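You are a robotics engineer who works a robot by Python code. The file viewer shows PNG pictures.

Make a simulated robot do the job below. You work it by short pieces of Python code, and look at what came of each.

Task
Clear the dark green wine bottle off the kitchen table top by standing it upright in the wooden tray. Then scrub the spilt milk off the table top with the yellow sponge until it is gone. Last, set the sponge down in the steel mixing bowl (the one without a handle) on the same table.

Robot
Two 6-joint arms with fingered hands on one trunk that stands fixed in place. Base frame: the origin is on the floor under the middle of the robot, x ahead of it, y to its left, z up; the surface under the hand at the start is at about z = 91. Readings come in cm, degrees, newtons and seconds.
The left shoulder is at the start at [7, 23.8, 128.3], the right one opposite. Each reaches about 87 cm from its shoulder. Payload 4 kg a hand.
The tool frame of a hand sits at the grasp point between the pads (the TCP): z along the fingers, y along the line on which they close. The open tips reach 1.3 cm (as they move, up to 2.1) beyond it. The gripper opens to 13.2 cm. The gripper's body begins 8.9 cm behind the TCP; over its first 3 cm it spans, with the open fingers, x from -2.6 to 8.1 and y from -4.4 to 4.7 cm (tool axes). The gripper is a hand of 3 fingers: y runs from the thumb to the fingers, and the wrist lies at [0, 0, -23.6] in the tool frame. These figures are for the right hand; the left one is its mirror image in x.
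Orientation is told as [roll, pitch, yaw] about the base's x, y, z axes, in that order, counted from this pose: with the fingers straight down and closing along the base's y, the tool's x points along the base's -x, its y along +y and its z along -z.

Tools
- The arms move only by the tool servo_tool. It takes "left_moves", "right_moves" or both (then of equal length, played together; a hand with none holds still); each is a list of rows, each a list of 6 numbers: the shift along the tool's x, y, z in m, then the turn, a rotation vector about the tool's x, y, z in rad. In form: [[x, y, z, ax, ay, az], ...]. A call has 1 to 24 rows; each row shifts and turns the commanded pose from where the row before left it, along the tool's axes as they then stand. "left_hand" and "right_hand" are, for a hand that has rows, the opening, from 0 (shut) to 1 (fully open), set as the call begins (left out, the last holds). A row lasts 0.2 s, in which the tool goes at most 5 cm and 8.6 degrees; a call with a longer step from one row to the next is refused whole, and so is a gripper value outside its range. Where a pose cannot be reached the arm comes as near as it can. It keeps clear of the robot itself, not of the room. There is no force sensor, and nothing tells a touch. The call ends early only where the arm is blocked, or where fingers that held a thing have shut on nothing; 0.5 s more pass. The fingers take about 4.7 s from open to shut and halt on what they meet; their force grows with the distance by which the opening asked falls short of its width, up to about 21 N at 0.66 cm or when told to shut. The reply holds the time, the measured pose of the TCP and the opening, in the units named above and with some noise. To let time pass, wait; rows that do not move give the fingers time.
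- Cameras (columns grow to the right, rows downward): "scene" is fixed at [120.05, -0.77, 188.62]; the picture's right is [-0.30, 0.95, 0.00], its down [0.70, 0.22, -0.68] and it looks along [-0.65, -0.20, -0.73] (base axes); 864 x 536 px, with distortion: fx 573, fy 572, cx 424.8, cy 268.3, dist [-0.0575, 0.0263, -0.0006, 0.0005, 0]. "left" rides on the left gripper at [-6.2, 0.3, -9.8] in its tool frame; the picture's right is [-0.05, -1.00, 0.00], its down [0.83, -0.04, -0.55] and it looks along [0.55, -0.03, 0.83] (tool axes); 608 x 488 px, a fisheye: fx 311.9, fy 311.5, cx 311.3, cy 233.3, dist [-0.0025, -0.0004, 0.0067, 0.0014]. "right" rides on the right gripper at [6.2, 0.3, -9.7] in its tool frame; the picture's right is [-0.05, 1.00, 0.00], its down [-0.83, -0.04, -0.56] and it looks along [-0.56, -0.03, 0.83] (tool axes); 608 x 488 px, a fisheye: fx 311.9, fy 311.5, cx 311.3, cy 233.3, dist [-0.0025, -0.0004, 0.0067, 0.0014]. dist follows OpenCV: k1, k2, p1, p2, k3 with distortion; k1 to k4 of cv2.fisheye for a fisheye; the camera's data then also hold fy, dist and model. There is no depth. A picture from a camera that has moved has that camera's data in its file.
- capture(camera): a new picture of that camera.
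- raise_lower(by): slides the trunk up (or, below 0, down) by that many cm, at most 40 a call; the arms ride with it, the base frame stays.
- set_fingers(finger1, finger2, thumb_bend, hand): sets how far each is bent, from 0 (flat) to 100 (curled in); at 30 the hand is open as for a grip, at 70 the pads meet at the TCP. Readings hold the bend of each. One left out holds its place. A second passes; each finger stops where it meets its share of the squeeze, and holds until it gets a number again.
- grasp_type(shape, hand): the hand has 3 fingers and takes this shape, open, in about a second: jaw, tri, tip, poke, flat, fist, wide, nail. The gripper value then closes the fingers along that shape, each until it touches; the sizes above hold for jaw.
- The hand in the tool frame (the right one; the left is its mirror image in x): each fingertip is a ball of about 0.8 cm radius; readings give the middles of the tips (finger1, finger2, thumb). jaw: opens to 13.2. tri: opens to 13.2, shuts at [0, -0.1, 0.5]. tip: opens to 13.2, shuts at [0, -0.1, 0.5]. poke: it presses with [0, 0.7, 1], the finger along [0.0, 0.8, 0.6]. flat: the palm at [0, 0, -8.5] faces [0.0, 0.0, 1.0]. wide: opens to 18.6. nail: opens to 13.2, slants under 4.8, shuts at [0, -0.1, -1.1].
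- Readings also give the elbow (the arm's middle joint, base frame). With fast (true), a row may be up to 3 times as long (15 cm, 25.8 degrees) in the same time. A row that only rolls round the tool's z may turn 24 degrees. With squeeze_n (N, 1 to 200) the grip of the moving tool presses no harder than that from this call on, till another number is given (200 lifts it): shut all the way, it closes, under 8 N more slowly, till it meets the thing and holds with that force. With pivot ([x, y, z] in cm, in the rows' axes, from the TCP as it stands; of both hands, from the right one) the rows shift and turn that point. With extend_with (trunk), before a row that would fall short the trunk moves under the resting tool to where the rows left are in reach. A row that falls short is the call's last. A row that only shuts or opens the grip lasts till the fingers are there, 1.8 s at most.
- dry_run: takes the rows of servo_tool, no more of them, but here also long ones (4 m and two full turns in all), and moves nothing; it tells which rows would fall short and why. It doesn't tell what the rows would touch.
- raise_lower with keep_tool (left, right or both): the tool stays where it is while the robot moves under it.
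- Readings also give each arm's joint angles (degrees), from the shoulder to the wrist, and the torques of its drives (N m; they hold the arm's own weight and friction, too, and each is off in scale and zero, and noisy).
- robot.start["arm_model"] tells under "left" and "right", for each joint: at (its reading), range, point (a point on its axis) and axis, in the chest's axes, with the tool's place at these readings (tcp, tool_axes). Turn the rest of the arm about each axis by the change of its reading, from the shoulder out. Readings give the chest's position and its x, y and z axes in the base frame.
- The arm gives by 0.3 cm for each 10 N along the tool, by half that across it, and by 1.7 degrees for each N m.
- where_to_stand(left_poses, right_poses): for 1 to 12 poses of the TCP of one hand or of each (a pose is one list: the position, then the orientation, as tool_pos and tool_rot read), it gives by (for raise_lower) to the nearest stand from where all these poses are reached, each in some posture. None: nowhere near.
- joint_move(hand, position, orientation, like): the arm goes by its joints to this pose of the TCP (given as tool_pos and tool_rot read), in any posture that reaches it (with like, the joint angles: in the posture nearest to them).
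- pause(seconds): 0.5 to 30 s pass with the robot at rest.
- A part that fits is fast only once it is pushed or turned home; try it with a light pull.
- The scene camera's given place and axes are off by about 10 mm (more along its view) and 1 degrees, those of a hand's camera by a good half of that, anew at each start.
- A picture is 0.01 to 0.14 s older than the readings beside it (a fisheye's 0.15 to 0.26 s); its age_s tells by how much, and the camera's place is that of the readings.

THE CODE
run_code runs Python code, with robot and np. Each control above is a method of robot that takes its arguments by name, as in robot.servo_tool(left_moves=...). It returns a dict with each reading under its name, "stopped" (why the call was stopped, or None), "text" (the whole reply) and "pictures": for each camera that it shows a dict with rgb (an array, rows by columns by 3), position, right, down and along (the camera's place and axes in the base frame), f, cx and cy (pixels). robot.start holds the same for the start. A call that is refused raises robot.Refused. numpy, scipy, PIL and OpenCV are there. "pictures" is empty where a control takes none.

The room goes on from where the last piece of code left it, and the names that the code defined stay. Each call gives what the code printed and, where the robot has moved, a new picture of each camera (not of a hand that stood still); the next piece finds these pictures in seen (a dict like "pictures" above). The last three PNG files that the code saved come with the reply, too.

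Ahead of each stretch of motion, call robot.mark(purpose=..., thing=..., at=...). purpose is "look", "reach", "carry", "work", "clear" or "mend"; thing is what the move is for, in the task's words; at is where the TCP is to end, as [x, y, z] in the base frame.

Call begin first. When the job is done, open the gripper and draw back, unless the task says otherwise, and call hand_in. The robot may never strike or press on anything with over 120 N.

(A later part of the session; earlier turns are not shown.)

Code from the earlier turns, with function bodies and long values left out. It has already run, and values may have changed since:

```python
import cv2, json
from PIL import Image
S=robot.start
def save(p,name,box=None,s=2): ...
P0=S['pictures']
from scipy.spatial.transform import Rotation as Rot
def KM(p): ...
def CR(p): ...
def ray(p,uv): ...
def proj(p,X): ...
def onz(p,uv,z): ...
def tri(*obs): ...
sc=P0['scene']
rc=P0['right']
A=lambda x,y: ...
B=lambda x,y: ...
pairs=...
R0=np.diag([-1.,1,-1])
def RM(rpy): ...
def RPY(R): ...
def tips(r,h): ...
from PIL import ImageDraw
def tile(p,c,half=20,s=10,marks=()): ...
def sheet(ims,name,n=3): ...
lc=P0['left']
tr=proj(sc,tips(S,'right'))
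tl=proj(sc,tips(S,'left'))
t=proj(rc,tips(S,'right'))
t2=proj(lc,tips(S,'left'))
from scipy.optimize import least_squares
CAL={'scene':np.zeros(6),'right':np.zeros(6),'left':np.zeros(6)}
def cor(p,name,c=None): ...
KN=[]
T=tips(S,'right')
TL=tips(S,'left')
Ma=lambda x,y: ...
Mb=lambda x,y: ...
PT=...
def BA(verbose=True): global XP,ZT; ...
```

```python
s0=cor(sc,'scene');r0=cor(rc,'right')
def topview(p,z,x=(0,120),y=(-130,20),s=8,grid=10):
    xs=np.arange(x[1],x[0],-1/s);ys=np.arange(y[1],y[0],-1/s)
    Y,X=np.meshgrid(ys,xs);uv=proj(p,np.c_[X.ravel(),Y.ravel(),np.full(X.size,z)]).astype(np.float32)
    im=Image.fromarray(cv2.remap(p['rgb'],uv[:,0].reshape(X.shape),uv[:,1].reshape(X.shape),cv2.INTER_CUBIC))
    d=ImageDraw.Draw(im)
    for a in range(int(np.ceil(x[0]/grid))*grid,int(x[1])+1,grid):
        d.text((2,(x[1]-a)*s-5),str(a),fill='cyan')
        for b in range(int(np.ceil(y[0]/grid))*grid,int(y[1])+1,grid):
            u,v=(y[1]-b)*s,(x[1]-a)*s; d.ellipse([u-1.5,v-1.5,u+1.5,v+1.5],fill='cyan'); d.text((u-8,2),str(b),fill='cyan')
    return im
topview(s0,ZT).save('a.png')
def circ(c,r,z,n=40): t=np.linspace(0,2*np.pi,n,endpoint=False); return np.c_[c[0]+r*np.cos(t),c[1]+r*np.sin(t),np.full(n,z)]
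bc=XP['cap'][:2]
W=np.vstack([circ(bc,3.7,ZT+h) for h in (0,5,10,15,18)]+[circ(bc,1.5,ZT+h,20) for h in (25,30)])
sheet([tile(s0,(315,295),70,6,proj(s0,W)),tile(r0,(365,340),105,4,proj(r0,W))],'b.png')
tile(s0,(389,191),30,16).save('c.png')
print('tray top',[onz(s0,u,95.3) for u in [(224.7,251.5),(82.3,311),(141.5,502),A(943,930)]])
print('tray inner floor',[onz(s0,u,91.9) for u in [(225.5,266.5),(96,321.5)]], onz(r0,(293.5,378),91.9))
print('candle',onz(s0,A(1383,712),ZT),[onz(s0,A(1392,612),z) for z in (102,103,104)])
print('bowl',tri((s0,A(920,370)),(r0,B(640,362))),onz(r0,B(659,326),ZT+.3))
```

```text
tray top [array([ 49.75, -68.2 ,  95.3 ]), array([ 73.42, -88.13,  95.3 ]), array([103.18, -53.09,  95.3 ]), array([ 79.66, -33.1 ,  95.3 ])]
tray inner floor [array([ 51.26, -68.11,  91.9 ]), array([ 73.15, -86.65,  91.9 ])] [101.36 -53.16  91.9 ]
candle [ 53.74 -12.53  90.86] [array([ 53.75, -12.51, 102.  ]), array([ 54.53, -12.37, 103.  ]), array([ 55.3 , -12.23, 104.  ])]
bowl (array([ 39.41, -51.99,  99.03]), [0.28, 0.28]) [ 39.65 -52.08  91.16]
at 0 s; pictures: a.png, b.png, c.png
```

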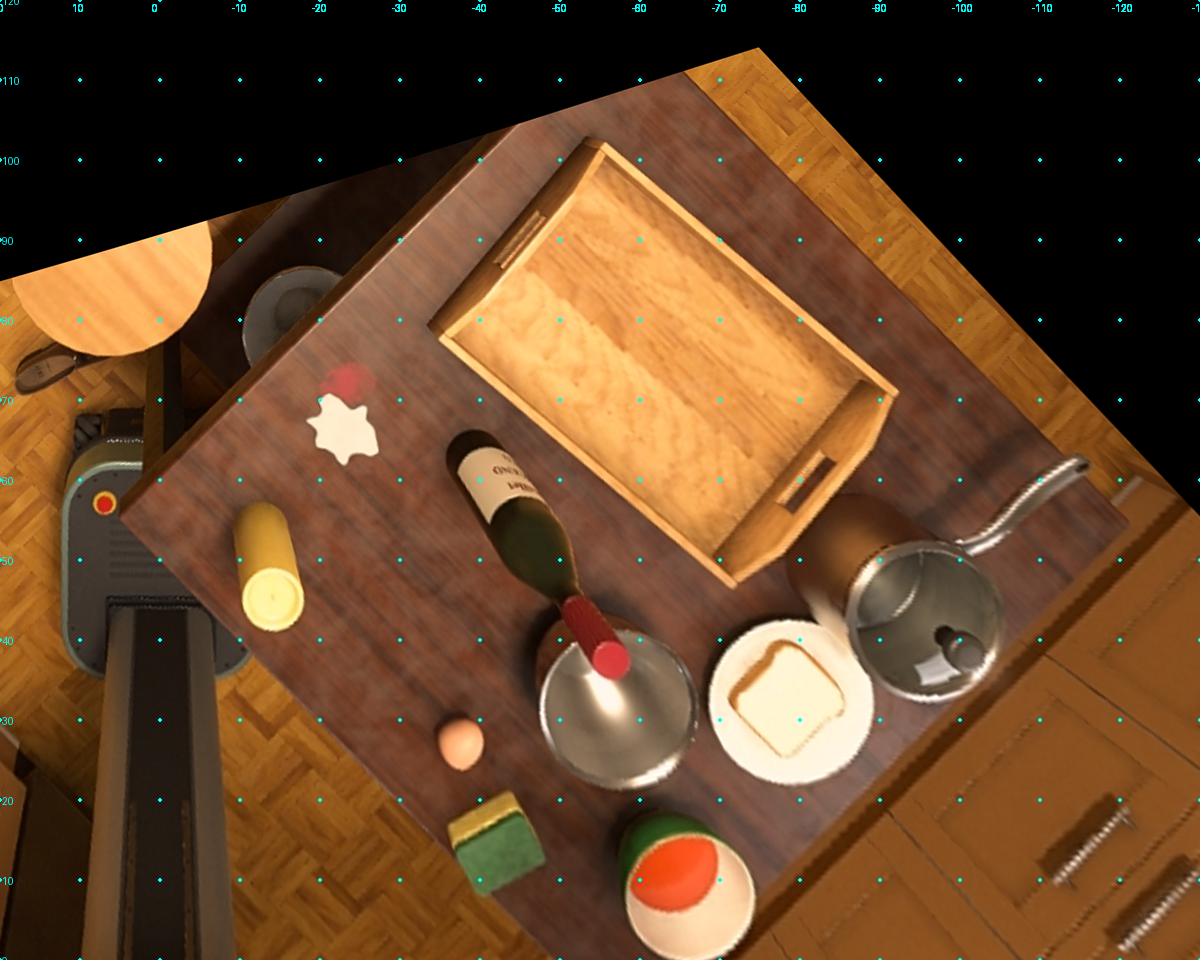

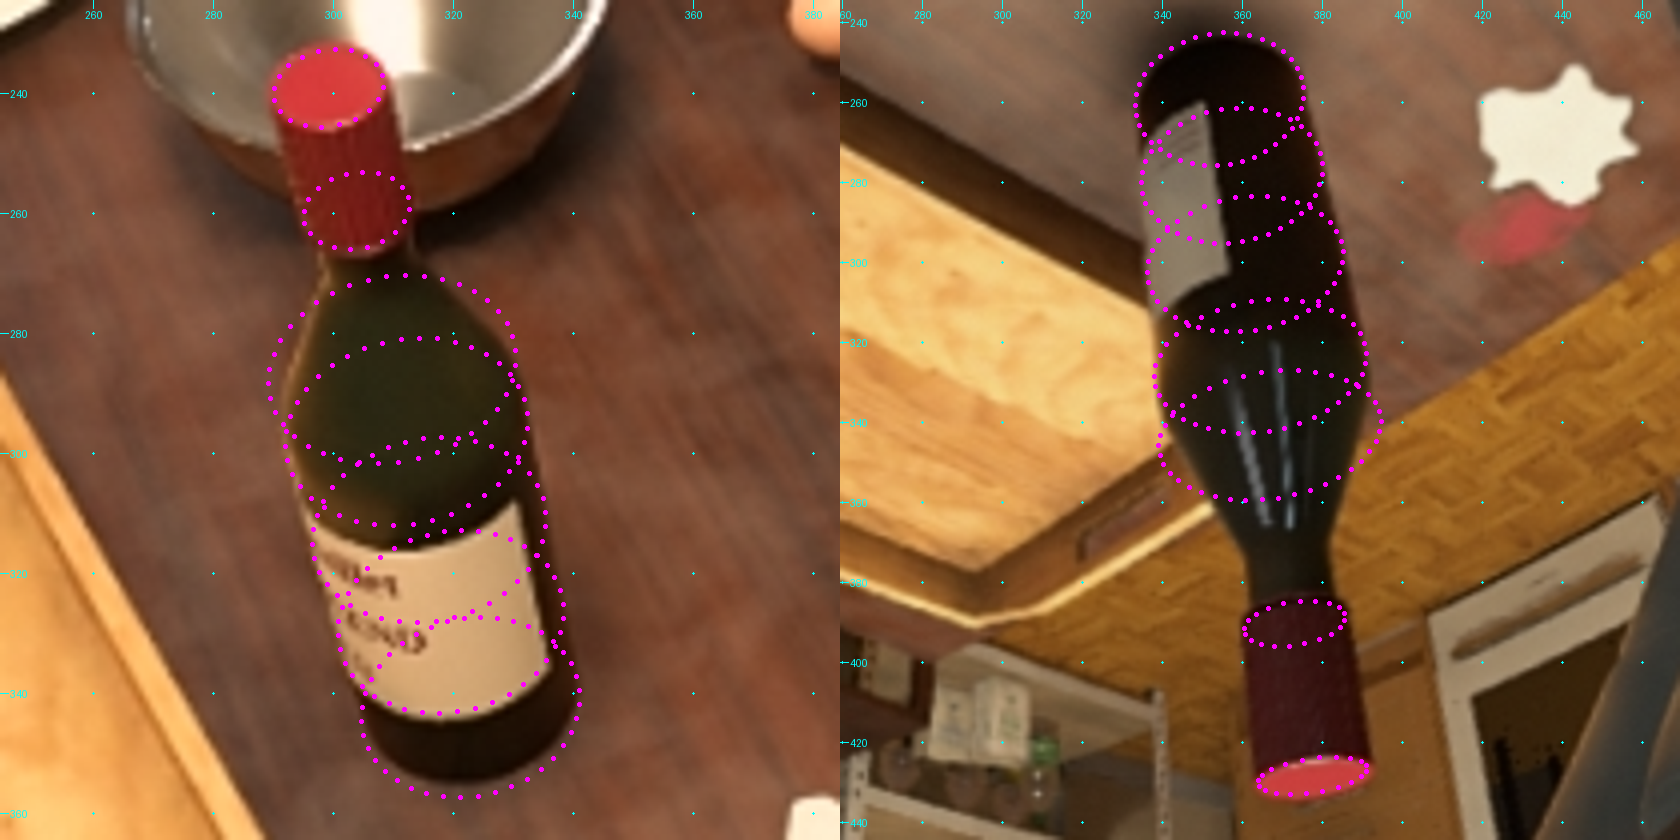

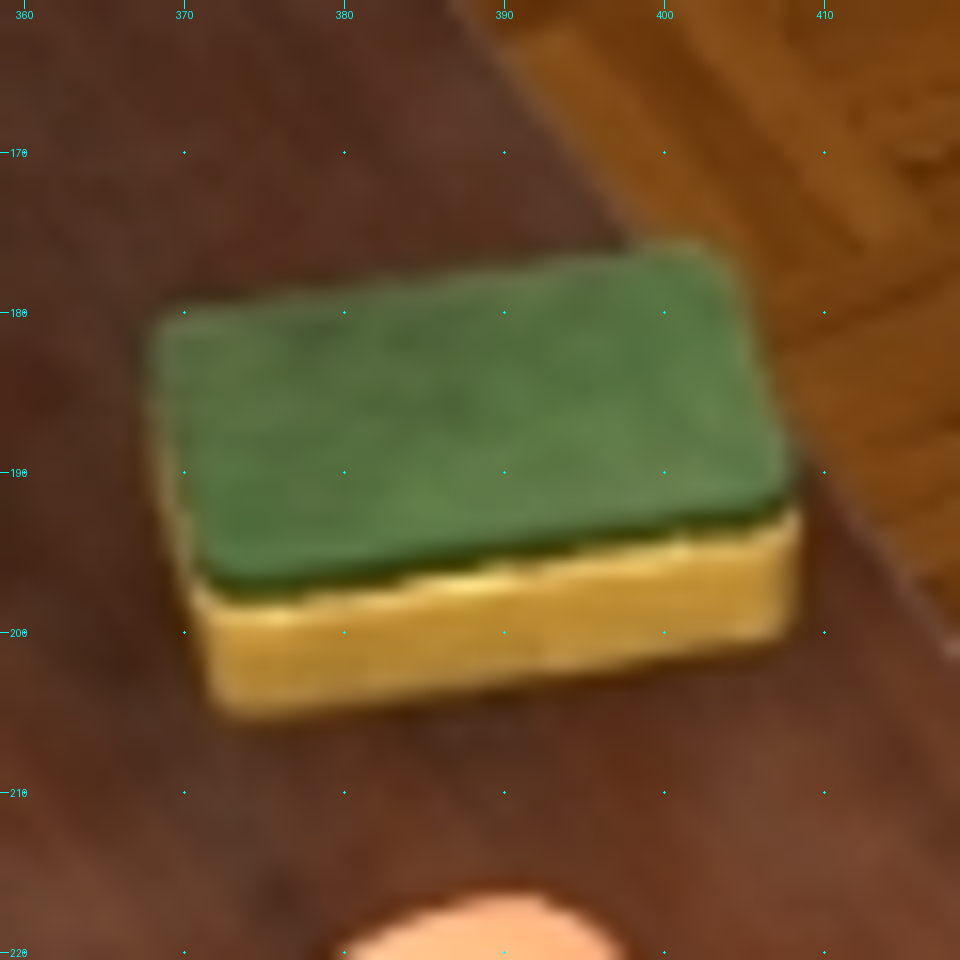

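```python
AM=S['arm_model']['right']; JI=[0,1,3,4,5,6]
def FK(q,chest,full=False):
    R=np.eye(3);t=np.zeros(3);pts=[];axs=[]
    for i in JI:
        a=np.array(AM['axis'][i]);a=a/np.linalg.norm(a);p=np.array(AM['point'][i])
        pts.append(R@p+t+chest);axs.append(R@a)
        Ri=Rot.from_rotvec(a*np.radians(q[i]-AM['at'][i])).as_matrix()
        t=t+R@(p-Ri@p);R=R@Ri
    P=R@np.array(AM['tcp'])+t+chest;RR=R@np.array(AM['tool_axes']).T
    return (P,RR,np.array(pts),np.array(axs)) if full else (P,RR)
def IK(P,R,q0,chest):
    def mk(v): q=np.zeros(7);q[JI]=v;return q
    def f(v):
        p,r=FK(mk(v),chest);return np.r_[p-P,20*Rot.from_matrix(r@R.T).as_rotvec()]
    s=least_squares(f,np.array(q0)[JI]);q=mk(s.x)
    m=min(min(q[i]-AM['range'][i][0],AM['range'][i][1]-q[i]) for i in JI)
    return q,np.linalg.norm(s.fun),m
from scipy.spatial.transform import Slerp
def chain(poses,q0,n=6):
    q=np.array(q0)
    for (a,ra,ca),(b,rb,cb) in zip(poses[:-1],poses[1:]):
        sl=Slerp([0,1],Rot.from_matrix([RM(ra),RM(rb)]));mm=999
        for t in np.linspace(0,1,n+1)[1:]:
            ch=np.array([.3,-.1,ca+(cb-ca)*t]);q,e,m=IK(np.array(a)*(1-t)+np.array(b)*t,sl(t).as_matrix(),q,ch);mm=min(m,mm)
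        print(b,rb,cb,q,'err %.2f margin %.0f'%(e,mm),'elbow',FK(q,ch,True)[2][2])
print('sponge bottom',onz(s0,(371.5,205.8),ZT),onz(s0,(408.5,200.5),ZT))
for h in (3,3.3,3.6): print(h,np.array([onz(s0,u,ZT+h)[:2] for u in [(370.3,197),(408.6,191),(404.2,175),(367.2,180)]]).tolist())
chain([(S['right_tool_pos'],[0,0,0],128.3),([44,-41,115],[0,-38,0],128.3),([54,-39,108],[0,-60,0],128.3),([64,-39,104],[0,-60,0],128.3),([64,-39,113],[0,-60,0],128.3),([73,-57,113],[0,-60,-20],128.3),([73,-57,105],[0,-60,-20],128.3),([62,-53,112],[0,-60,-20],128.3),
([35,-48,112],[0,-10,-40],135),([17.5,-41,104],[0,0,-63],140),([17.5,-41,93],[0,0,-63],140),([17.5,-41,104],[0,0,-63],140),([45,-32,104],[0,0,-25],134),([66,-23,98],[0,0,5],128.3),([68,-23,93],[0,0,5],128.3),([39.5,-52,106],[0,0,-30],128.3),([39.5,-52,96],[0,0,-30],128.3)],S['right_joint angles'])
print()
chain([(S['right_tool_pos'],[0,0,0],128.3),([17.5,-41,104],[0,0,-63],128.3),([17.5,-41,100],[0,0,-63],128.3),([17.5,-41,93],[0,0,-63],128.3)],S['right_joint angles'])
print(robot.where_to_stand(right_poses=[[17.5,-41,93,0,0,-63],[17.5,-41,102,0,0,-63],[68,-23,93,0,0,5]])['text'])
```

```text
sponge bottom [ 21.5  -43.92  90.86] [ 16.9  -35.62  90.86]
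3 [[21.600407529477195, -43.9860063082307], [16.693311391536938, -35.59894021438517], [11.036587613128376, -38.60864457698635], [15.679188909073972, -47.03200560657881]]
3.3 [[21.915229009511535, -43.84754273016513], [17.023743149893605, -35.48715727031422], [11.385014338384266, -38.487287269290256], [16.012846757517167, -46.883852204739604]]
3.6 [[22.23005048954586, -43.70907915209956], [17.354174908250272, -35.375374326243275], [11.733441063640186, -38.36592996159416], [16.346504605960362, -46.73569880290041]]
[44, -41, 115] [0, -38, 0] 128.3 [  15.36   90.02    0.    132.68 -104.78   83.29  134.78] err 4.48 margin 0 elbow [ 10.02 -55.89 129.18]
[54, -39, 108] [0, -60, 0] 128.3 [ -17.43   90.      0.    131.1  -160.98   45.06  165.8 ] err 1.39 margin 3 elbow [  9.99 -55.89 127.48]
[64, -39, 104] [0, -60, 0] 128.3 [ -48.13  140.95    0.    110.   -199.51   35.8   248.4 ] err 0.00 margin -76 elbow [ 27.66 -44.02 142.78]
[64, -39, 113] [0, -60, 0] 128.3 [ -31.16  136.11    0.    114.15 -181.81   24.94  227.76] err 0.00 margin -74 elbow [ 21.63 -46.05 146.61]
[73, -57, 113] [0, -60, -20] 128.3 [ -49.53  141.71    0.     76.7  -165.39   11.53  229.8 ] err 0.00 margin -59 elbow [ 28.2  -43.69 142.45]
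[73, -57, 105] [0, -60, -20] 128.3 [ -61.78  143.68    0.     72.93 -188.79   17.33  257.87] err 0.00 margin -86 elbow [ 31.3  -42.82 137.98]
[62, -53, 112] [0, -60, -20] 128.3 [ -26.59  118.12    0.    108.03 -157.07   33.25  196.77] err 0.00 margin -77 elbow [ 16.56 -52.1  140.55]
[35, -48, 112] [0, -10, -40] 135 [  0.15  90.02   0.   121.19 -98.34  97.55 161.47] err 4.88 margin 4 elbow [ 10.13 -55.89 135.09]
[17.5, -41, 104] [0, 0, -63] 140 [ -44.52   90.03    0.    147.63 -128.26   85.08  218.33] err 7.89 margin -46 elbow [  9.28 -55.89 137.99]
[17.5, -41, 93] [0, 0, -63] 140 [ -63.47   90.01    0.    131.85 -142.41   55.    216.01] err 3.52 margin -46 elbow [  8.48 -55.89 137.4 ]
[17.5, -41, 104] [0, 0, -63] 140 [ -44.53   90.03    0.    147.63 -128.26   85.08  218.34] err 7.89 margin -46 elbow [  9.28 -55.89 137.99]
[45, -32, 104] [0, 0, -25] 134 [-40.88 157.67   0.   114.87 -38.57  27.44 135.25] err 0.00 margin -32 elbow [ 28.78 -36.01 154.56]
[66, -23, 98] [0, 0, 5] 128.3 [-69.49 180.91   0.    54.62   0.41  55.94  85.62] err 0.00 margin -34 elbow [ 38.2  -23.32 136.83]
[68, -23, 93] [0, 0, 5] 128.3 [-81.77 180.82   0.    38.69   0.16  59.59  85.73] err 0.00 margin -34 elbow [ 39.29 -23.37 130.03]
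[39.5, -52, 106] [0, 0, -30] 128.3 [  2.03  90.01   0.   102.93 -89.23  94.9  132.95] err 1.31 margin -28 elbow [ 10.13 -55.89 128.49]
[39.5, -52, 96] [0, 0, -30] 128.3 [-14.96  90.01   0.   102.67 -93.18  76.75 133.06] err 0.60 margin 23 elbow [ 10.03 -55.89 127.61]

[17.5, -41, 104] [0, 0, -63] 128.3 [ -9.34  90.06   0.   158.61 -96.59 107.53 222.12] err 9.82 margin -50 elbow [ 10.09 -55.89 127.92]
[17.5, -41, 100] [0, 0, -63] 128.3 [ -23.86   90.06    0.    156.14 -110.09  101.04  221.  ] err 9.46 margin -50 elbow [  9.89 -55.89 127.19]
[17.5, -41, 93] [0, 0, -63] 128.3 [ -42.98   90.02    0.    148.53 -126.98   86.72  218.56] err 8.08 margin -49 elbow [  9.34 -55.89 126.35]
by: None
at 0 s; pictures: scene
```

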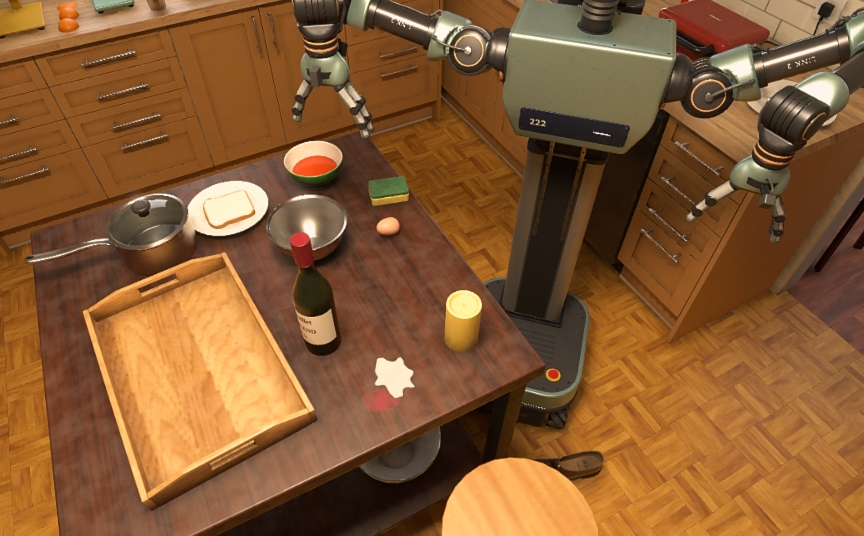

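```python
def rv(a,t):
    K=np.array([[0,-a[2],a[1]],[a[2],0,-a[0]],[-a[1],a[0],0]]);return np.eye(3)+np.sin(t)*K+(1-np.cos(t))*K@K
AX={i:np.array(AM['axis'][i])/np.linalg.norm(AM['axis'][i]) for i in JI};PP={i:np.array(AM['point'][i]) for i in JI}
TA=np.array(AM['tool_axes']).T
def FK(q,chest,full=False):
    R=np.eye(3);t=np.zeros(3);pts=[];axs=[]
    for i in JI:
        a=AX[i];p=PP[i];pts.append(R@p+t+chest);axs.append(R@a)
        Ri=rv(a,np.radians(q[i]-AM['at'][i]));t=t+R@(p-Ri@p);R=R@Ri
    P=R@np.array(AM['tcp'])+t+chest;RR=R@TA
    return (P,RR,np.array(pts),np.array(axs)) if full else (P,RR)
def JAC(q,chest):
    P,R,pts,axs=FK(q,chest,True);return np.vstack([np.cross(axs,P-pts).T,axs.T]),P,R
def margin(q): return min(min(q[i]-AM['range'][i][0],AM['range'][i][1]-q[i]) for i in JI)
def IK(P,R,q0,chest):
    q=np.array(q0,float)
    for it in range(80):
        J,p,r=JAC(q,chest);e=np.r_[P-p,20*Rot.from_matrix(R@r.T).as_rotvec()];J[3:]*=20
        if np.linalg.norm(e)<1e-2:break
        d=np.linalg.solve(J.T@J+.3*np.eye(6),J.T@e);d*=min(1,.3/np.abs(d).max());q[JI]+=np.degrees(d)
    return q,np.linalg.norm(e),margin(q)
def allik(P,rpy,cz):
    out=[];ch=np.array([.3,-.1,cz-.2])
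    for q2 in (30,140):
        for q5 in (-120,0,120):
            for q6 in (-60,60):
                q,e,m=IK(np.array(P,float),RM(rpy),[20,q2,0,80,q5,q6,0],ch);q=(q+180)%360-180
                if e<.05 and margin(q)>-5 and not any(np.abs(q-o).max()<3 for o in out): out.append(q)
    print(P,rpy,cz)
    for q in out: print('    ',q.round(0),'m %.0f'%margin(q),'elbow',FK(q,ch,True)[2][2].round(0))
    return out
for a in [([54,-39,108],[0,-60,0],128.3),([54,-41,108],[0,-60,10],128.3),([55,-36,108],[0,-60,-20],128.3),([64,-39,104],[0,-60,-20],128.3),([73,-57,113],[0,-60,-30],128.3),([73,-57,105],[0,-60,-30],128.3),
([16.5,-41.3,93],[0,0,-61],149),([16.5,-41.3,93],[0,0,119],149),([16.5,-41.3,98],[0,0,-61],149),([16.5,-41.3,93],[0,0,29],149),([16.5,-41.3,93],[0,-15,-61],149),([16.5,-41.3,100],[0,-15,-61],149),([16.5,-41.3,104],[0,-20,-61],149),
([66,-23,93],[0,0,0],128.3),([66,-23,93],[0,-15,0],128.3),([66,-23,93],[0,-15,0],140),([66,-23,93],[0,-15,-30],140),([39.5,-52,96],[0,-15,-40],140),([39.5,-52,106],[0,-15,-40],140)]: allik(*a)
```

```text
[54, -39, 108] [0, -60, 0] 128.3
[54, -41, 108] [0, -60, 10] 128.3
[55, -36, 108] [0, -60, -20] 128.3
     [  5.  25.   0. 134.  -1. -85. -60.] m 10 elbow [ 13. -37. 100.]
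[64, -39, 104] [0, -60, -20] 128.3
     [ 14.  21.   0. 112.  -2. -71. -65.] m 32 elbow [ 18. -35. 100.]
[73, -57, 113] [0, -60, -30] 128.3
     [ 43.  33.   0.  77.   7. -65. -70.] m 50 elbow [ 28. -41. 110.]
     [-51. 147.   0.  77.  41. -20.  35.] m 0 elbow [ 30. -41. 143.]
     [ -51.  147.    0.   77. -139.   20. -145.] m 0 elbow [ 30. -41. 143.]
[73, -57, 105] [0, -60, -30] 128.3
     [ 36.  32.   0.  74.   5. -55. -66.] m 55 elbow [ 26. -41. 108.]
     [-62. 148.   0.  74.  22. -22.  58.] m -1 elbow [ 33. -41. 138.]
     [ -62.  148.    0.   74. -158.   22. -122.] m -1 elbow [ 33. -41. 138.]
[16.5, -41.3, 93] [0, 0, -61] 149
     [-58.  62.   0. 118.  37. -51.   3.] m 8 elbow [ -4. -52. 138.]
     [ -58.   62.    0.  118. -143.   51. -177.] m -5 elbow [ -4. -52. 138.]
[16.5, -41.3, 93] [0, 0, 119] 149
     [ -58.   62.    0.  118. -143.   51.    3.] m 8 elbow [ -4. -52. 138.]
     [ -58.   62.    0.  118.   37.  -51. -177.] m -5 elbow [ -4. -52. 138.]
[16.5, -41.3, 98] [0, 0, -61] 149
[16.5, -41.3, 93] [0, 0, 29] 149
     [-58.  62.   0. 118.  37. -51. -87.] m 8 elbow [ -4. -52. 138.]
     [ -58.   62.    0.  118. -143.   51.   93.] m 8 elbow [ -4. -52. 138.]
[16.5, -41.3, 93] [0, -15, -61] 149
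     [-57.  44.   0. 123.   8. -61.   5.] m 9 elbow [-11. -46. 134.]
[16.5, -41.3, 100] [0, -15, -61] 149
[16.5, -41.3, 104] [0, -20, -61] 149
[66, -23, 93] [0, 0, 0] 128.3
     [  54.   -1.    0.   51.   -1. -105.  -89.] m 10 elbow [ 35. -23. 112.]
[66, -23, 93] [0, -15, 0] 128.3
     [  40.   -1.    0.   75.   -1. -100.  -90.] m 15 elbow [ 30. -23. 105.]
[66, -23, 93] [0, -15, 0] 140
     [ 35.  -1.   0.  60.  -1. -81. -90.] m 22 elbow [ 28. -23. 116.]
[66, -23, 93] [0, -15, -30] 140
     [ 38.  -4.   0.  57. -11. -82. -57.] m 19 elbow [ 29. -21. 116.]
     [ 38.  -4.   0.  57. 169.  82. 123.] m -5 elbow [ 29. -21. 116.]
[39.5, -52, 96] [0, -15, -40] 140
     [-25.  73.   0. 108.  52. -64. -27.] m 36 elbow [  6. -54. 130.]
     [ -25.   73.    0.  108. -128.   64.  153.] m 19 elbow [  6. -54. 130.]
     [-50. 107.   0. 108.  61. -35.  -2.] m 16 elbow [ 16. -54. 144.]
[39.5, -52, 106] [0, -15, -40] 140
at 0 s; pictures: none, as the robot has not moved
```

```python
HP=np.array([[x,y,z] for x in(-2.8,2.8) for y,z in[(-8.4,1.3),(8.4,1.3),(-8,-4),(8,-4),(-4.6,-9),(4.6,-9),(0,-9)]]+[[8.1,2.5,-8.9],[8.1,-2.5,-8.9],[8.1,0,-12]])
def cyl(X,c,r,z0,z1):
    dr=np.hypot(X[:,0]-c[0],X[:,1]-c[1])-r;dz=np.maximum(X[:,2]-z1,z0-X[:,2])
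    return np.where((dr>0)&(dz>0),np.hypot(dr,dz),np.maximum(dr,dz)).min()
def bdist(P,R,c=None):
    c=bc if c is None else c
    X=P+HP@R.T;return min(cyl(X,c,3.7,90,110),cyl(X,c,1.7,90,122))
def jsim(q0,q1,cz,show=False):
    ch=np.array([.3,-.1,cz-.2]);q0=np.array(q0);a=FK(q0,ch)[0];b=FK(q1,ch)[0];dev=0;cl=99;L=0;pp=a
    for t in np.linspace(0,1,21):
        P,R=FK(q0+(q1-q0)*t,ch);u=np.clip((P-a)@(b-a)/((b-a)@(b-a)),0,1);dev=max(dev,np.linalg.norm(P-a-u*(b-a)));cl=min(cl,bdist(P,R));L+=np.linalg.norm(P-pp);pp=P
        if show: print('   ',P.round(1),R[:,2],R[:,0],round(bdist(P,R),1))
    print('      dev %.1f clear %.1f len %.0f straight %.0f'%(dev,cl,L,np.linalg.norm(b-a)))
for cz in (128.3,149.3):
  for pitch,yaw in [(-60,-15),(-60,-25),(-75,-15),(-75,-25)]:
    for s in (12,22):
        R=RM([0,pitch,yaw]);P=(np.r_[bc,104.5]-s*R[:,2]).round(1)
        for q in allik(P.tolist(),[0,pitch,yaw],cz): jsim(S['right_joint angles'],q,cz)
```

```text
[53.1, -36.4, 110.5] [0, -60, -15] 128.3
     [  3.  46.   0. 139.  13. -83. -46.] m 5 elbow [ 11. -47. 106.]
     [   3.   46.    0.  139. -167.   83.  134.] m -3 elbow [ 11. -47. 106.]
     [ -28.  134.    0.  139. -167.   57. -136.] m -3 elbow [ 20. -47. 147.]
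     [-28. 134.   0. 139.  13. -57.  44.] m 5 elbow [ 20. -47. 147.]
      dev 29.7 clear 2.9 len 80 straight 25
      dev 5.4 clear 7.1 len 28 straight 25
      dev 12.7 clear 1.5 len 39 straight 25
      dev 18.2 clear 3.3 len 51 straight 25
[44.7, -34.2, 115.5] [0, -60, -15] 128.3
[53.7, -34.7, 110.5] [0, -60, -25] 128.3
     [ 10.  12.   0. 137. -13. -93. -69.] m 7 elbow [ 16. -30.  98.]
     [ 10.  12.   0. 137. 167.  93. 111.] m -3 elbow [ 16. -30.  98.]
      dev 31.1 clear 5.9 len 88 straight 26
      dev 27.7 clear 3.6 len 112 straight 26
[45.9, -31.0, 115.5] [0, -60, -25] 128.3
[52.0, -36.1, 107.6] [0, -75, -15] 128.3
     [-15.  39.   0. 139. -13. -59. -39.] m 5 elbow [  3. -44. 103.]
     [-16.  39.   0. 139. 167.  59. 141.] m -3 elbow [  3. -44. 103.]
      dev 25.6 clear 2.3 len 68 straight 26
      dev 28.7 clear 3.0 len 108 straight 26
[42.6, -33.6, 110.2] [0, -75, -15] 128.3
[52.6, -34.2, 107.6] [0, -75, -25] 128.3
     [ -8.   4.   0. 137. -27. -60. -65.] m 7 elbow [  6. -26.  96.]
     [ -8.   4.   0. 137. 153.  60. 115.] m 7 elbow [  6. -26.  96.]
      dev 27.2 clear 2.8 len 76 straight 27
      dev 27.2 clear 3.3 len 107 straight 27
[43.9, -30.1, 110.2] [0, -75, -25] 128.3
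[53.1, -36.4, 110.5] [0, -60, -15] 149.3
     [-15.  21.   0. 117.  -9. -47. -56.] m 27 elbow [  2. -35. 120.]
      dev 26.4 clear 3.9 len 78 straight 40
[44.7, -34.2, 115.5] [0, -60, -15] 149.3
     [-31.  28.   0. 137. -14. -54. -45.] m 7 elbow [ -5. -39. 123.]
     [-31.  28.   0. 138. 166.  54. 135.] m -2 elbow [ -5. -39. 123.]
      dev 26.7 clear 7.7 len 72 straight 33
      dev 26.6 clear 8.9 len 113 straight 33
[53.7, -34.7, 110.5] [0, -60, -25] 149.3
     [-11.   6.   0. 116. -25. -52. -55.] m 28 elbow [  4. -27. 117.]
     [-11.   6.   0. 116. 155.  52. 125.] m 9 elbow [  4. -27. 117.]
      dev 27.0 clear 4.0 len 80 straight 41
      dev 24.5 clear 1.0 len 118 straight 41
[45.9, -31.0, 115.5] [0, -60, -25] 149.3
     [-24.  -7.   0. 135. -28. -54. -67.] m 9 elbow [ -3. -20. 119.]
     [-24.  -7.   0. 135. 152.  54. 113.] m 9 elbow [ -3. -20. 119.]
      dev 27.9 clear 8.7 len 78 straight 34
      dev 25.9 clear 8.7 len 110 straight 34
[52.0, -36.1, 107.6] [0, -75, -15] 149.3
     [-21.  14.   0. 107. -46. -22. -27.] m 37 elbow [ -1. -32. 119.]
     [-21.  14.   0. 107. 134.  22. 153.] m 19 elbow [ -1. -32. 119.]
      dev 21.7 clear -0.7 len 64 straight 42
      dev 23.6 clear 0.5 len 107 straight 42
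[42.6, -33.6, 110.2] [0, -75, -15] 149.3
     [-39.  13.   0. 123. -57. -23. -18.] m 21 elbow [-10. -31. 123.]
     [-39.  13.   0. 123. 123.  23. 162.] m 10 elbow [-10. -31. 123.]
      dev 21.6 clear 8.2 len 61 straight 37
      dev 24.7 clear 7.3 len 97 straight 37
[52.6, -34.2, 107.6] [0, -75, -25] 149.3
     [-17.   2.   0. 106. -59. -28. -25.] m 25 elbow [  0. -25. 118.]
     [-17.   2.   0. 106. 121.  28. 155.] m 17 elbow [  0. -25. 118.]
      dev 22.4 clear -1.2 len 66 straight 43
      dev 23.3 clear 0.3 len 105 straight 43
[43.9, -30.1, 110.2] [0, -75, -25] 149.3
     [-34. -11.   0. 121. -67. -22. -28.] m 12 elbow [ -8. -18. 121.]
     [-34. -11.   0. 121. 113.  22. 152.] m 12 elbow [ -8. -18. 121.]
      dev 22.2 clear 8.8 len 64 straight 39
      dev 24.6 clear 7.8 len 96 straight 39
at 0 s; pictures: none, as the robot has not moved
```

```python
from scipy.optimize import minimize
ch=np.array([.3,-.1,149.1]);q0=np.array(S['right_joint angles'])
Rg=RM([0,-60,-18]);Pg=np.r_[bc,104.5];Ppre=Pg-10*Rg[:,2]
def ev(v):
    q=np.zeros(7);q[JI]=v;ps=[FK(q0+(q-q0)*t,ch) for t in np.linspace(0,1,13)]
    a=ps[0][0];b=ps[-1][0];X=np.array([p for p,r in ps]);u=np.clip((X-a)@(b-a)/((b-a)@(b-a)),0,1)
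    dev=np.linalg.norm(X-a-u[:,None]*(b-a),axis=1).max();cl=min(bdist(p,r) for p,r in ps)
    L=np.linalg.norm(np.diff(X,axis=0),axis=1).sum()+np.linalg.norm(b-Ppre)
    A_=np.degrees(Rot.from_matrix(ps[-1][1]@Rg.T).magnitude())
    return q,dev,cl,L,A_,ps[-1]
def cost(v):
    q,dev,cl,L,A_,_=ev(v)
    return L+.3*A_+3*max(0,dev-17.5)**2+3*max(0,11-cl)**2+max(0,q[5]+15)**2+max(0,12-margin(q))**2
for v0 in ([-39,13,123,-57,-23,-18],[-40,40,120,-20,-15,-30],[-40,60,120,20,-15,-30]):
    s=minimize(cost,v0,method='BFGS',options={'maxiter':60,'eps':.05})
    q,dev,cl,L,A_,(p,r)=ev(s.x);print(q,dev,cl,L,A_,p,RPY(r),r[:,2])
jsim(q0,q,149.3,True)
```

```text
[-50.06  90.88   0.   128.43 -59.59 -24.11  70.59] 6.755064611106952 10.573874955231847 54.02450187441766 41.76127133810823 [ 45.39 -28.92 116.65] [ 50.23 -48.51 -31.1 ] [ 0.81  0.41 -0.42]
[-47.27  58.83   0.   127.95 -71.24 -19.41  38.16] 9.838687778735592 10.81947642314685 58.52609901744086 35.00541349690238 [ 43.73 -30.5  116.5 ] [ 41.91 -71.46 -27.83] [ 0.94  0.26 -0.24]
[-52.93  70.71   0.   130.54 -67.73 -31.42  36.34] 10.41676014279424 10.63099196943736 58.96401651154175 32.83392161995435 [ 43.12 -31.62 117.13] [ 22.08 -73.46  -9.6 ] [ 0.94  0.22 -0.26]
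    [ 34.4 -45.2 144.7] [ 0. -0. -1.] [-1. -0. -0.] 32.4
    [ 36.7 -43.2 142.2] [ 0.04  0.07 -1.  ] [-0.99 -0.09 -0.04] 30.3
    [ 38.7 -41.1 139.7] [ 0.07  0.15 -0.99] [-0.98 -0.17 -0.1 ] 25.8
    [ 40.4 -38.9 137.4] [ 0.11  0.23 -0.97] [-0.96 -0.23 -0.16] 21.6
    [ 41.9 -36.7 135.2] [ 0.14  0.3  -0.94] [-0.93 -0.27 -0.23] 18.0
    [ 43.1 -34.6 133.2] [ 0.18  0.38 -0.91] [-0.9 -0.3 -0.3] 15.0
    [ 44.1 -32.5 131.4] [ 0.21  0.45 -0.87] [-0.87 -0.32 -0.38] 12.8
    [ 44.9 -30.6 129.7] [ 0.25  0.52 -0.82] [-0.83 -0.31 -0.45] 11.4
    [ 45.6 -28.9 128.2] [ 0.29  0.57 -0.77] [-0.8  -0.3  -0.53] 10.7
    [ 46.2 -27.4 126.9] [ 0.34  0.62 -0.71] [-0.75 -0.27 -0.6 ] 10.6
    [ 46.6 -26.1 125.8] [ 0.39  0.65 -0.65] [-0.71 -0.23 -0.66] 10.8
    [ 47.  -25.2 124.8] [ 0.45  0.67 -0.59] [-0.67 -0.19 -0.72] 11.1
    [ 47.2 -24.5 123.8] [ 0.51  0.68 -0.53] [-0.62 -0.14 -0.77] 11.3
    [ 47.3 -24.3 122.9] [ 0.57  0.67 -0.47] [-0.58 -0.09 -0.81] 11.3
    [ 47.3 -24.3 122.1] [ 0.63  0.65 -0.42] [-0.53 -0.04 -0.85] 11.1
    [ 47.2 -24.8 121.3] [ 0.69  0.61 -0.38] [-0.48 -0.   -0.88] 10.8
    [ 46.8 -25.5 120.4] [ 0.76  0.56 -0.34] [-0.43  0.03 -0.9 ] 10.6
    [ 46.3 -26.6 119.6] [ 0.81  0.49 -0.31] [-0.38  0.05 -0.92] 10.7
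    [ 45.5 -28.  118.8] [ 0.86  0.42 -0.29] [-0.34  0.06 -0.94] 11.3
    [ 44.5 -29.7 117.9] [ 0.91  0.32 -0.27] [-0.31  0.06 -0.95] 12.6
    [ 43.1 -31.6 117.1] [ 0.94  0.22 -0.26] [-0.28  0.05 -0.96] 14.6
      dev 10.4 clear 10.6 len 44 straight 32
at 0 s; pictures: none, as the robot has not moved
```

```python
for v in ([-45,50,128,-52,-30,10],[-43,45,128,-50,-30,0],[-42,40,127,-55,-27,0]):
    q,dev,cl,L,A_,(p,r)=ev(v);print(q,'dev %.1f cl %.1f L %.0f A %.0f'%(dev,cl,L,A_),p,RPY(r),r[:,2],r[:,1])
qj,dev,cl,L,A_,(pj,rj)=ev([-43,45,128,-50,-30,0])
chain([(pj,RPY(rj),149.1),(Ppre,[0,-60,-18],149.1),(Pg,[0,-60,-18],149.1),(Pg+[0,0,8],[0,-60,-18],149.1),([69,-59,112.5],[0,-60,-30],149.1),([69,-59,105.5],[0,-60,-30],149.1),([59,-53,111],[0,-60,-30],149.1),
([40,-42,106],[0,-25,-45],149.1),([23,-37,101],[0,0,-61],149.1),([18,-40,96],[0,0,-61],149.1),([16.5,-41.3,92.8],[0,0,-61],149.1),([22,-38,100],[0,0,-61],149.1),([40,-30,104],[0,0,-30],149.1),([60,-26,112],[0,0,0],149.1),([66,-23,114],[0,0,0],149.1),([66,-23,93],[0,0,0],128.1),([68,-23,93],[0,0,0],128.1),([64,-27,93],[0,0,0],128.1)],qj)
```

```text
[-45.  50.   0. 128. -52. -30.  10.] dev 18.3 cl 7.9 L 65 A 21 [ 44.09 -36.04 115.  ] [ 16.98 -73.61 -19.48] [ 0.96 -0.03 -0.27] [0.05 1.   0.08]
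[-43.  45.   0. 128. -50. -30.   0.] dev 19.3 cl 7.6 L 66 A 20 [ 44.43 -36.16 115.13] [  1.76 -75.14  -6.15] [ 0.96 -0.07 -0.26] [0.08 1.   0.01]
[-42.  40.   0. 127. -55. -27.   0.] dev 18.7 cl 7.9 L 65 A 22 [ 44.54 -35.52 115.23] [  0.62 -77.57  -4.97] [ 0.97 -0.07 -0.22] [0.08 1.   0.  ]
[ 54.91 -36.42 109.5 ] [0, -60, -18] 149.1 [-11.41  16.07   0.   112.74 -13.17 -46.77 -56.36] err 0.00 margin 17 elbow [  4.01 -32.71 118.37]
[ 63.15 -39.1  104.5 ] [0, -60, -18] 149.1 [  3.55  14.29   0.    87.88 -12.19 -35.71 -59.05] err 0.00 margin 35 elbow [ 12.08 -31.75 118.35]
[ 63.15 -39.1  112.5 ] [0, -60, -18] 149.1 [  4.35  17.95   0.   100.94  -6.14 -49.37 -62.21] err 0.00 margin 38 elbow [ 12.47 -33.72 118.99]
[69, -59, 112.5] [0, -60, -30] 149.1 [ 23.19  31.77   0.    66.54   2.83 -37.12 -59.46] err 0.00 margin 45 elbow [ 20.65 -40.71 125.3 ]
[69, -59, 105.5] [0, -60, -30] 149.1 [ 25.76  27.5    0.    51.59  -3.51 -24.42 -57.15] err 0.00 margin 50 elbow [ 22.22 -38.64 124.87]
[59, -53, 111] [0, -60, -30] 149.1 [ -1.25  36.44   0.    95.74  -4.8  -46.25 -40.46] err 0.00 margin 48 elbow [  9.6  -42.88 123.32]
[40, -42, 106] [0, -25, -45] 149.1 [-17.04  39.92   0.   123.15  15.75 -88.35 -25.67] err 0.00 margin 21 elbow [  2.82 -44.41 124.78]
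[23, -37, 101] [0, 0, -61] 149.1 [-48.8   72.07   0.   130.51  44.34 -63.92  14.45] err 0.01 margin 13 elbow [  1.69 -54.33 140.41]
[18, -40, 96] [0, 0, -61] 149.1 [-59.41  70.52   0.   123.47  37.98 -51.41  12.68] err 0.00 margin 7 elbow [ -0.54 -54.05 141.15]
[16.5, -41.3, 92.8] [0, 0, -61] 149.1 [-56.32  59.22   0.   117.13  37.07 -52.38   0.62] err 0.00 margin 7 elbow [ -4.84 -51.38 137.57]
[22, -38, 100] [0, 0, -61] 149.1 [-53.71  77.38   0.   129.01  43.61 -57.03  18.05] err 0.00 margin 10 elbow [  3.27 -55.12 142.61]
[40, -30, 104] [0, 0, -30] 149.1 [  -0.61   16.19    0.    113.71   17.54 -112.19  -53.05] err 0.00 margin 3 elbow [  9.84 -32.78 118.35]
[60, -26, 112] [0, 0, 0] 149.1 [  39.23    2.82    0.     73.23    2.37 -112.56  -90.88] err 0.00 margin -2 elbow [ 29.74 -25.41 126.28]
[66, -23, 114] [0, 0, 0] 149.1 [  53.58   -0.88    0.     50.94   -0.53 -104.59  -89.42] err 0.00 margin 3 elbow [ 34.73 -23.34 132.57]
[66, -23, 93] [0, 0, 0] 128.1 [  53.58   -0.88    0.     50.94   -0.53 -104.59  -89.42] err 0.00 margin 10 elbow [ 34.73 -23.34 111.57]
[68, -23, 93] [0, 0, 0] 128.1 [ 59.87  -0.82   0.    38.96  -0.4  -98.91 -89.36] err 0.00 margin 11 elbow [ 36.38 -23.38 114.69]
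[64, -27, 93] [0, 0, 0] 128.1 [  48.75    3.59    0.     59.82    2.51 -108.68  -91.9 ] err 0.00 margin 6 elbow [ 33.19 -25.84 109.34]
at 0 s; pictures: none, as the robot has not moved
```

```python
qj,dev,cl,L,A_,(pj,rj)=ev([-48,57,129,-60,-27,23]);print(dev,cl,L,A_,pj,RPY(rj))
def show(r):
    global LAST
    LAST=r
    print('t',r['t'],'stopped',r['stopped'])
    for k in ('right_tool_pos','right_tool_rot','right_opening','right_bend','right_fingertips','right_joint angles','right_joint torques','chest position'): print('  ',k,r[k])
assert dev<17 and cl>8.5
robot.mark(purpose='reach',thing='dark green wine bottle',at=[64.0,-39.4,104.2])
show(robot.raise_lower(by=21))
r=robot.joint_move(hand='right',position=pj.round(2).tolist(),orientation=RPY(rj).round(2).tolist(),like=qj.tolist());show(r);print(r['text'])
```

```text
14.356415809066569 9.587874379491874 61.48282920438897 27.065743727484634 [ 43.63 -33.46 115.93] [ 26.18 -73.23 -20.75]
t 3.1 stopped None
   right_tool_pos [34.45, -45.24, 144.76]
   right_tool_rot [0.2, 0.1, 0.2]
   right_opening 13.18
   right_bend [30.0, 30.0, 30.0]
   right_fingertips [[1.23, 7.4, 0.42], [-1.17, 7.35, 0.42], [-0.01, -7.43, 0.39]]
   right_joint angles [27.1, 101.9, 0.0, 114.2, -67.8, 109.8, 115.1]
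   right_joint torques [5.97, 12.09, 0.11, -1.91, 0.1, -0.01, 0.02]
   chest position [0.31, -0.14, 149.43]
t 7.8 stopped None
   right_tool_pos [43.58, -33.47, 116.06]
   right_tool_rot [27.1, -73.2, -21.4]
   right_opening 13.18
   right_bend [30.0, 30.0, 30.0]
   right_fingertips [[1.23, 7.4, 0.42], [-1.17, 7.35, 0.42], [-0.01, -7.43, 0.39]]
   right_joint angles [-47.7, 56.8, 0.0, 128.7, -60.2, -26.6, 23.3]
   right_joint torques [0.78, 7.42, 0.2, 4.91, -0.29, -0.37, 0.06]
   chest position [0.01, 0.03, 149.26]
t: 7.8
left_tool_pos: [31.41, 32.57, 136.46]
left_tool_rot: [0.0, 0.1, 0.0]
left_opening: 13.19
left_shape: jaw
left_bend: [30.0, 30.0, 30.0]
left_fingertips: [[-1.21, 7.46, 0.53], [1.15, 7.46, 0.5], [0.03, -7.53, 0.34]]
left_joint angles: [12.5, 121.1, 0.0, 138.6, -59.3, 76.4, -48.6]
left_joint torques: [4.16, 7.93, 0.86, -3.2, 0.14, 0.11, -0.01]
left_elbow: [6.2, 51.19, 166.15]
right_tool_pos: [43.58, -33.47, 116.06]
right_tool_rot: [27.1, -73.2, -21.4]
right_opening: 13.18
right_shape: jaw
right_bend: [30.0, 30.0, 30.0]
right_fingertips: [[1.23, 7.4, 0.42], [-1.17, 7.35, 0.42], [-0.01, -7.43, 0.39]]
right_joint angles: [-47.7, 56.8, 0.0, 128.7, -60.2, -26.6, 23.3]
right_joint torques: [0.78, 7.42, 0.2, 4.91, -0.29, -0.37, 0.06]
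right_elbow: [-4.06, -50.44, 135.43]
trunk travel left (down, up): [-93.9, 0.1]
chest position: [0.01, 0.03, 149.26]
chest axes: [[1.0, 0.0, -0.0008], [0.0, 1.0, 0.0], [0.0008, 0.0, 1.0]]
at 8 s; pictures: scene, right, left
```

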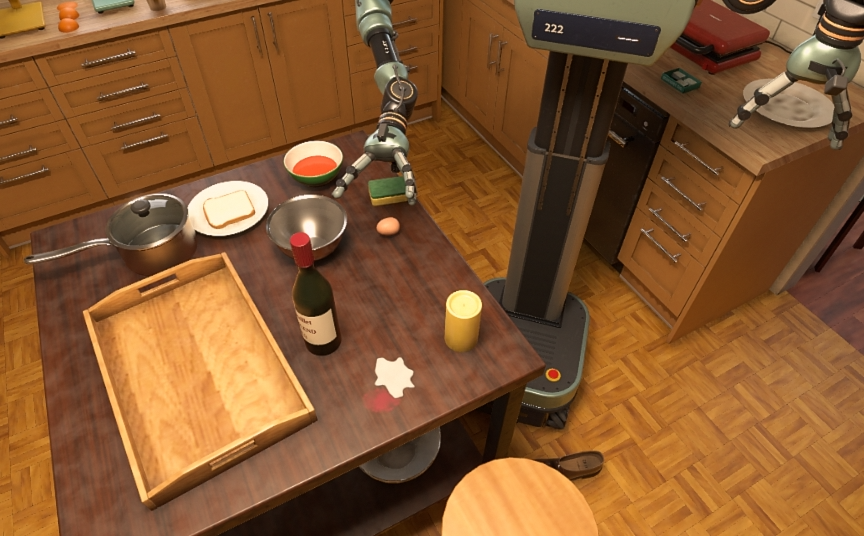

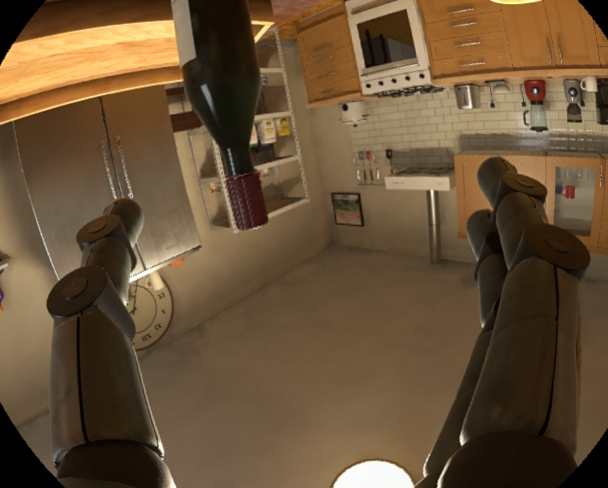

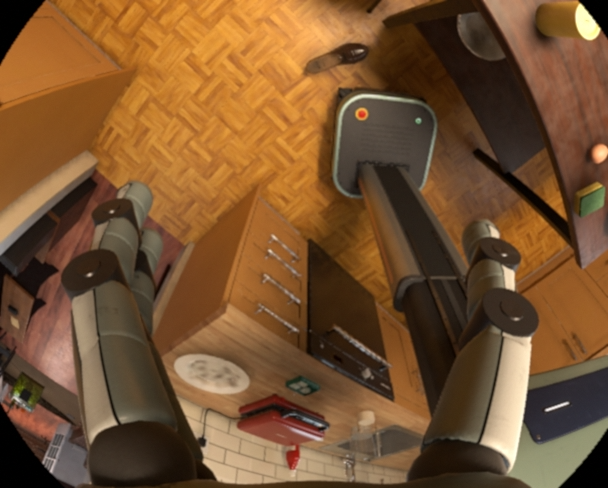

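```python
P1=dict(seen);R1=LAST
r1=cor(P1['right'],'right');s1=cor(P1['scene'],'scene');l1=cor(P1['left'],'left')
SPc=np.array([[21.6,-44.0],[16.75,-35.6],[11.0,-38.6],[15.7,-47.0]]);SPW=np.vstack([np.c_[SPc,np.full(4,ZT+h)] for h in (0,3)])
sheet([tile(r1,(230,120),120,3,proj(r1,W)),tile(s1,(375,190),50,7,proj(s1,tips(R1,'right'))),tile(l1,(585,190),30,12,proj(l1,SPW))],'a.png')
def cur(): return np.array(LAST['right_tool_pos'],float),RM(LAST['right_tool_rot'])
CMD=[pj.copy(),rj.copy()]
def mkrows(way,start=None):
    """way: list of (pos,R or rpy,step cm[,step deg])"""
    P,R=CMD if start is None else start;rows=[];poses=[]
    for w in way:
        P2=np.array(w[0],float);R2=np.array(w[1],float);R2=RM(R2) if R2.ndim==1 else R2
        ang=np.degrees(Rot.from_matrix(R.T@R2).magnitude());n=max(1,int(np.ceil(max(np.linalg.norm(P2-P)/w[2],ang/(w[3] if len(w)>3 else 6)))))
        sl=Slerp([0,1],Rot.from_matrix([R,R2]));Pa=P.copy()
        for i in range(1,n+1):
            Pn=Pa+(P2-Pa)*i/n;Rn=sl(i/n).as_matrix()
            rows.append(np.r_[R.T@(Pn-P)/100,Rot.from_matrix(R.T@Rn).as_rotvec()].tolist());P,R=Pn,Rn;poses.append((P,R))
    return rows,poses
def go(way,**kw):
    rows,poses=mkrows(way);r=robot.servo_tool(right_moves=rows,**kw);show(r)
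    CMD[:]=poses[-1];p,R=cur();print('  rows',len(rows),'cmd',CMD[0],'err',p-CMD[0],np.degrees(Rot.from_matrix(R@CMD[1].T).as_rotvec()))
    if r['stopped']: print(r['text'])
    return r
def dry(way):
    rows,poses=mkrows(way);print(len(rows),robot.dry_run(right_moves=rows)['text']);return poses
Rg=RM([0,-62,-18]);hd=np.array([np.cos(np.radians(-18)),np.sin(np.radians(-18)),0])
Pg=np.r_[bc,ZT+13.3]+0.7*hd
wayA=[(Pg-11*Rg[:,2],Rg,2.5,4.5),(Pg-3*Rg[:,2],Rg,2.1),(Pg,Rg,1.1)]
ps=dry(wayA);print([round(bdist(p,r),1) for p,r in ps])
```

```text
13 every row is in reach
right fingertips at the last pose, as now bent (base frame): [[66.0, -32.2, 102.9], [67.1, -32.6, 105.0], [61.8, -46.5, 104.0]]
[np.float64(13.7), np.float64(12.2), np.float64(10.7), np.float64(9.4), np.float64(8.2), np.float64(7.1), np.float64(6.0), np.float64(5.2), np.float64(4.8), np.float64(4.7), np.float64(4.4), np.float64(3.4), np.float64(2.4)]
at 8 s; pictures: scene
```

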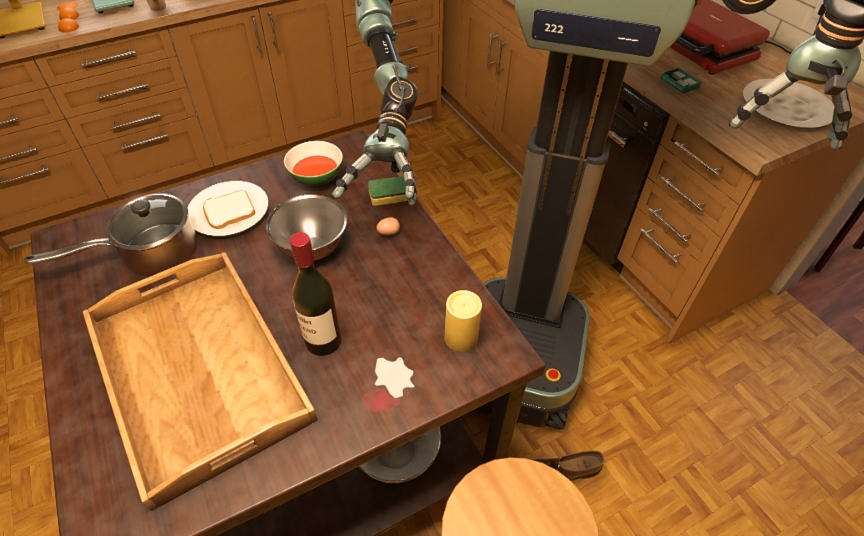

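View /workdir/runs/start0/a.png

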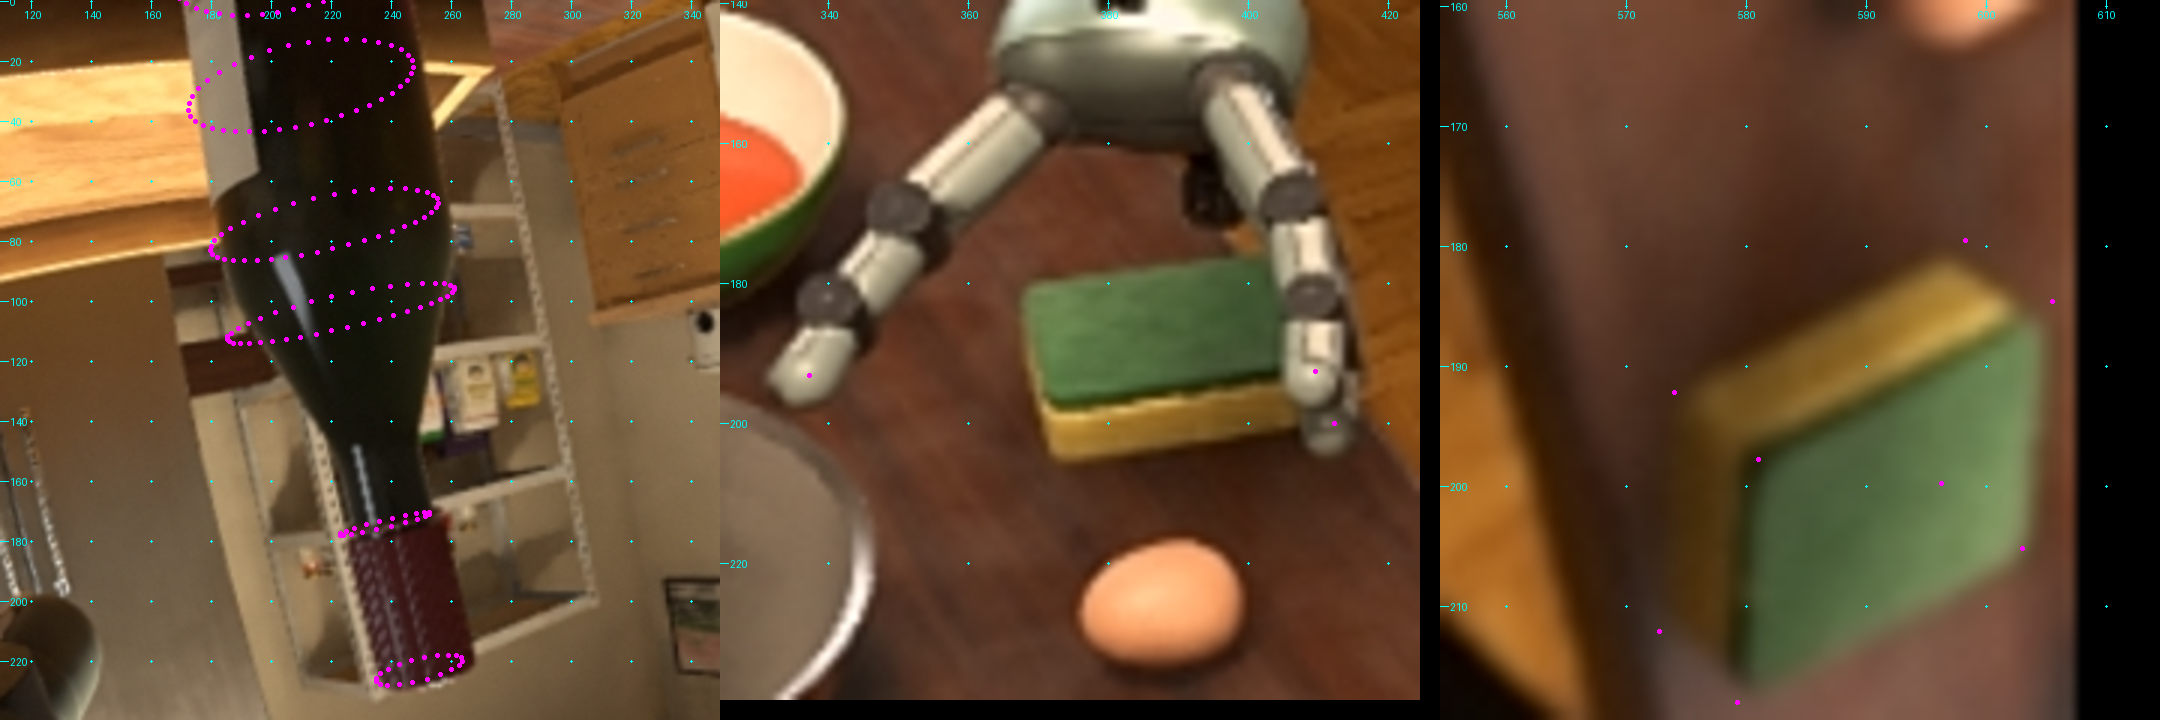

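```python
bc=np.array([63.25,-38.85]);Pg=np.r_[bc,ZT+13.4]+0.6*hd
robot.mark(purpose='reach',thing='dark green wine bottle',at=Pg.round(1).tolist())
r=go([(Pg-11*Rg[:,2],Rg,2.5,4.5),(Pg-3*Rg[:,2],Rg,2.1),(Pg,Rg,1.1)])
```

```text
t 11.5 stopped None
   right_tool_pos [63.84, -39.03, 104.17]
   right_tool_rot [0.2, -61.7, -18.2]
   right_opening 13.18
   right_bend [30.0, 30.0, 30.0]
   right_fingertips [[1.23, 7.4, 0.42], [-1.17, 7.35, 0.42], [-0.01, -7.43, 0.39]]
   right_joint angles [4.2, 13.7, 0.0, 85.3, -15.1, -32.1, -56.8]
   right_joint torques [9.39, 5.21, 0.14, 6.59, -0.16, 0.64, 0.1]
   chest position [0.23, 0.01, 149.32]
  rows 13 cmd [ 63.82 -39.04 104.26] err [ 0.02  0.01 -0.09] [ 0.18  0.26 -0.02]
at 12 s; pictures: scene, right
```

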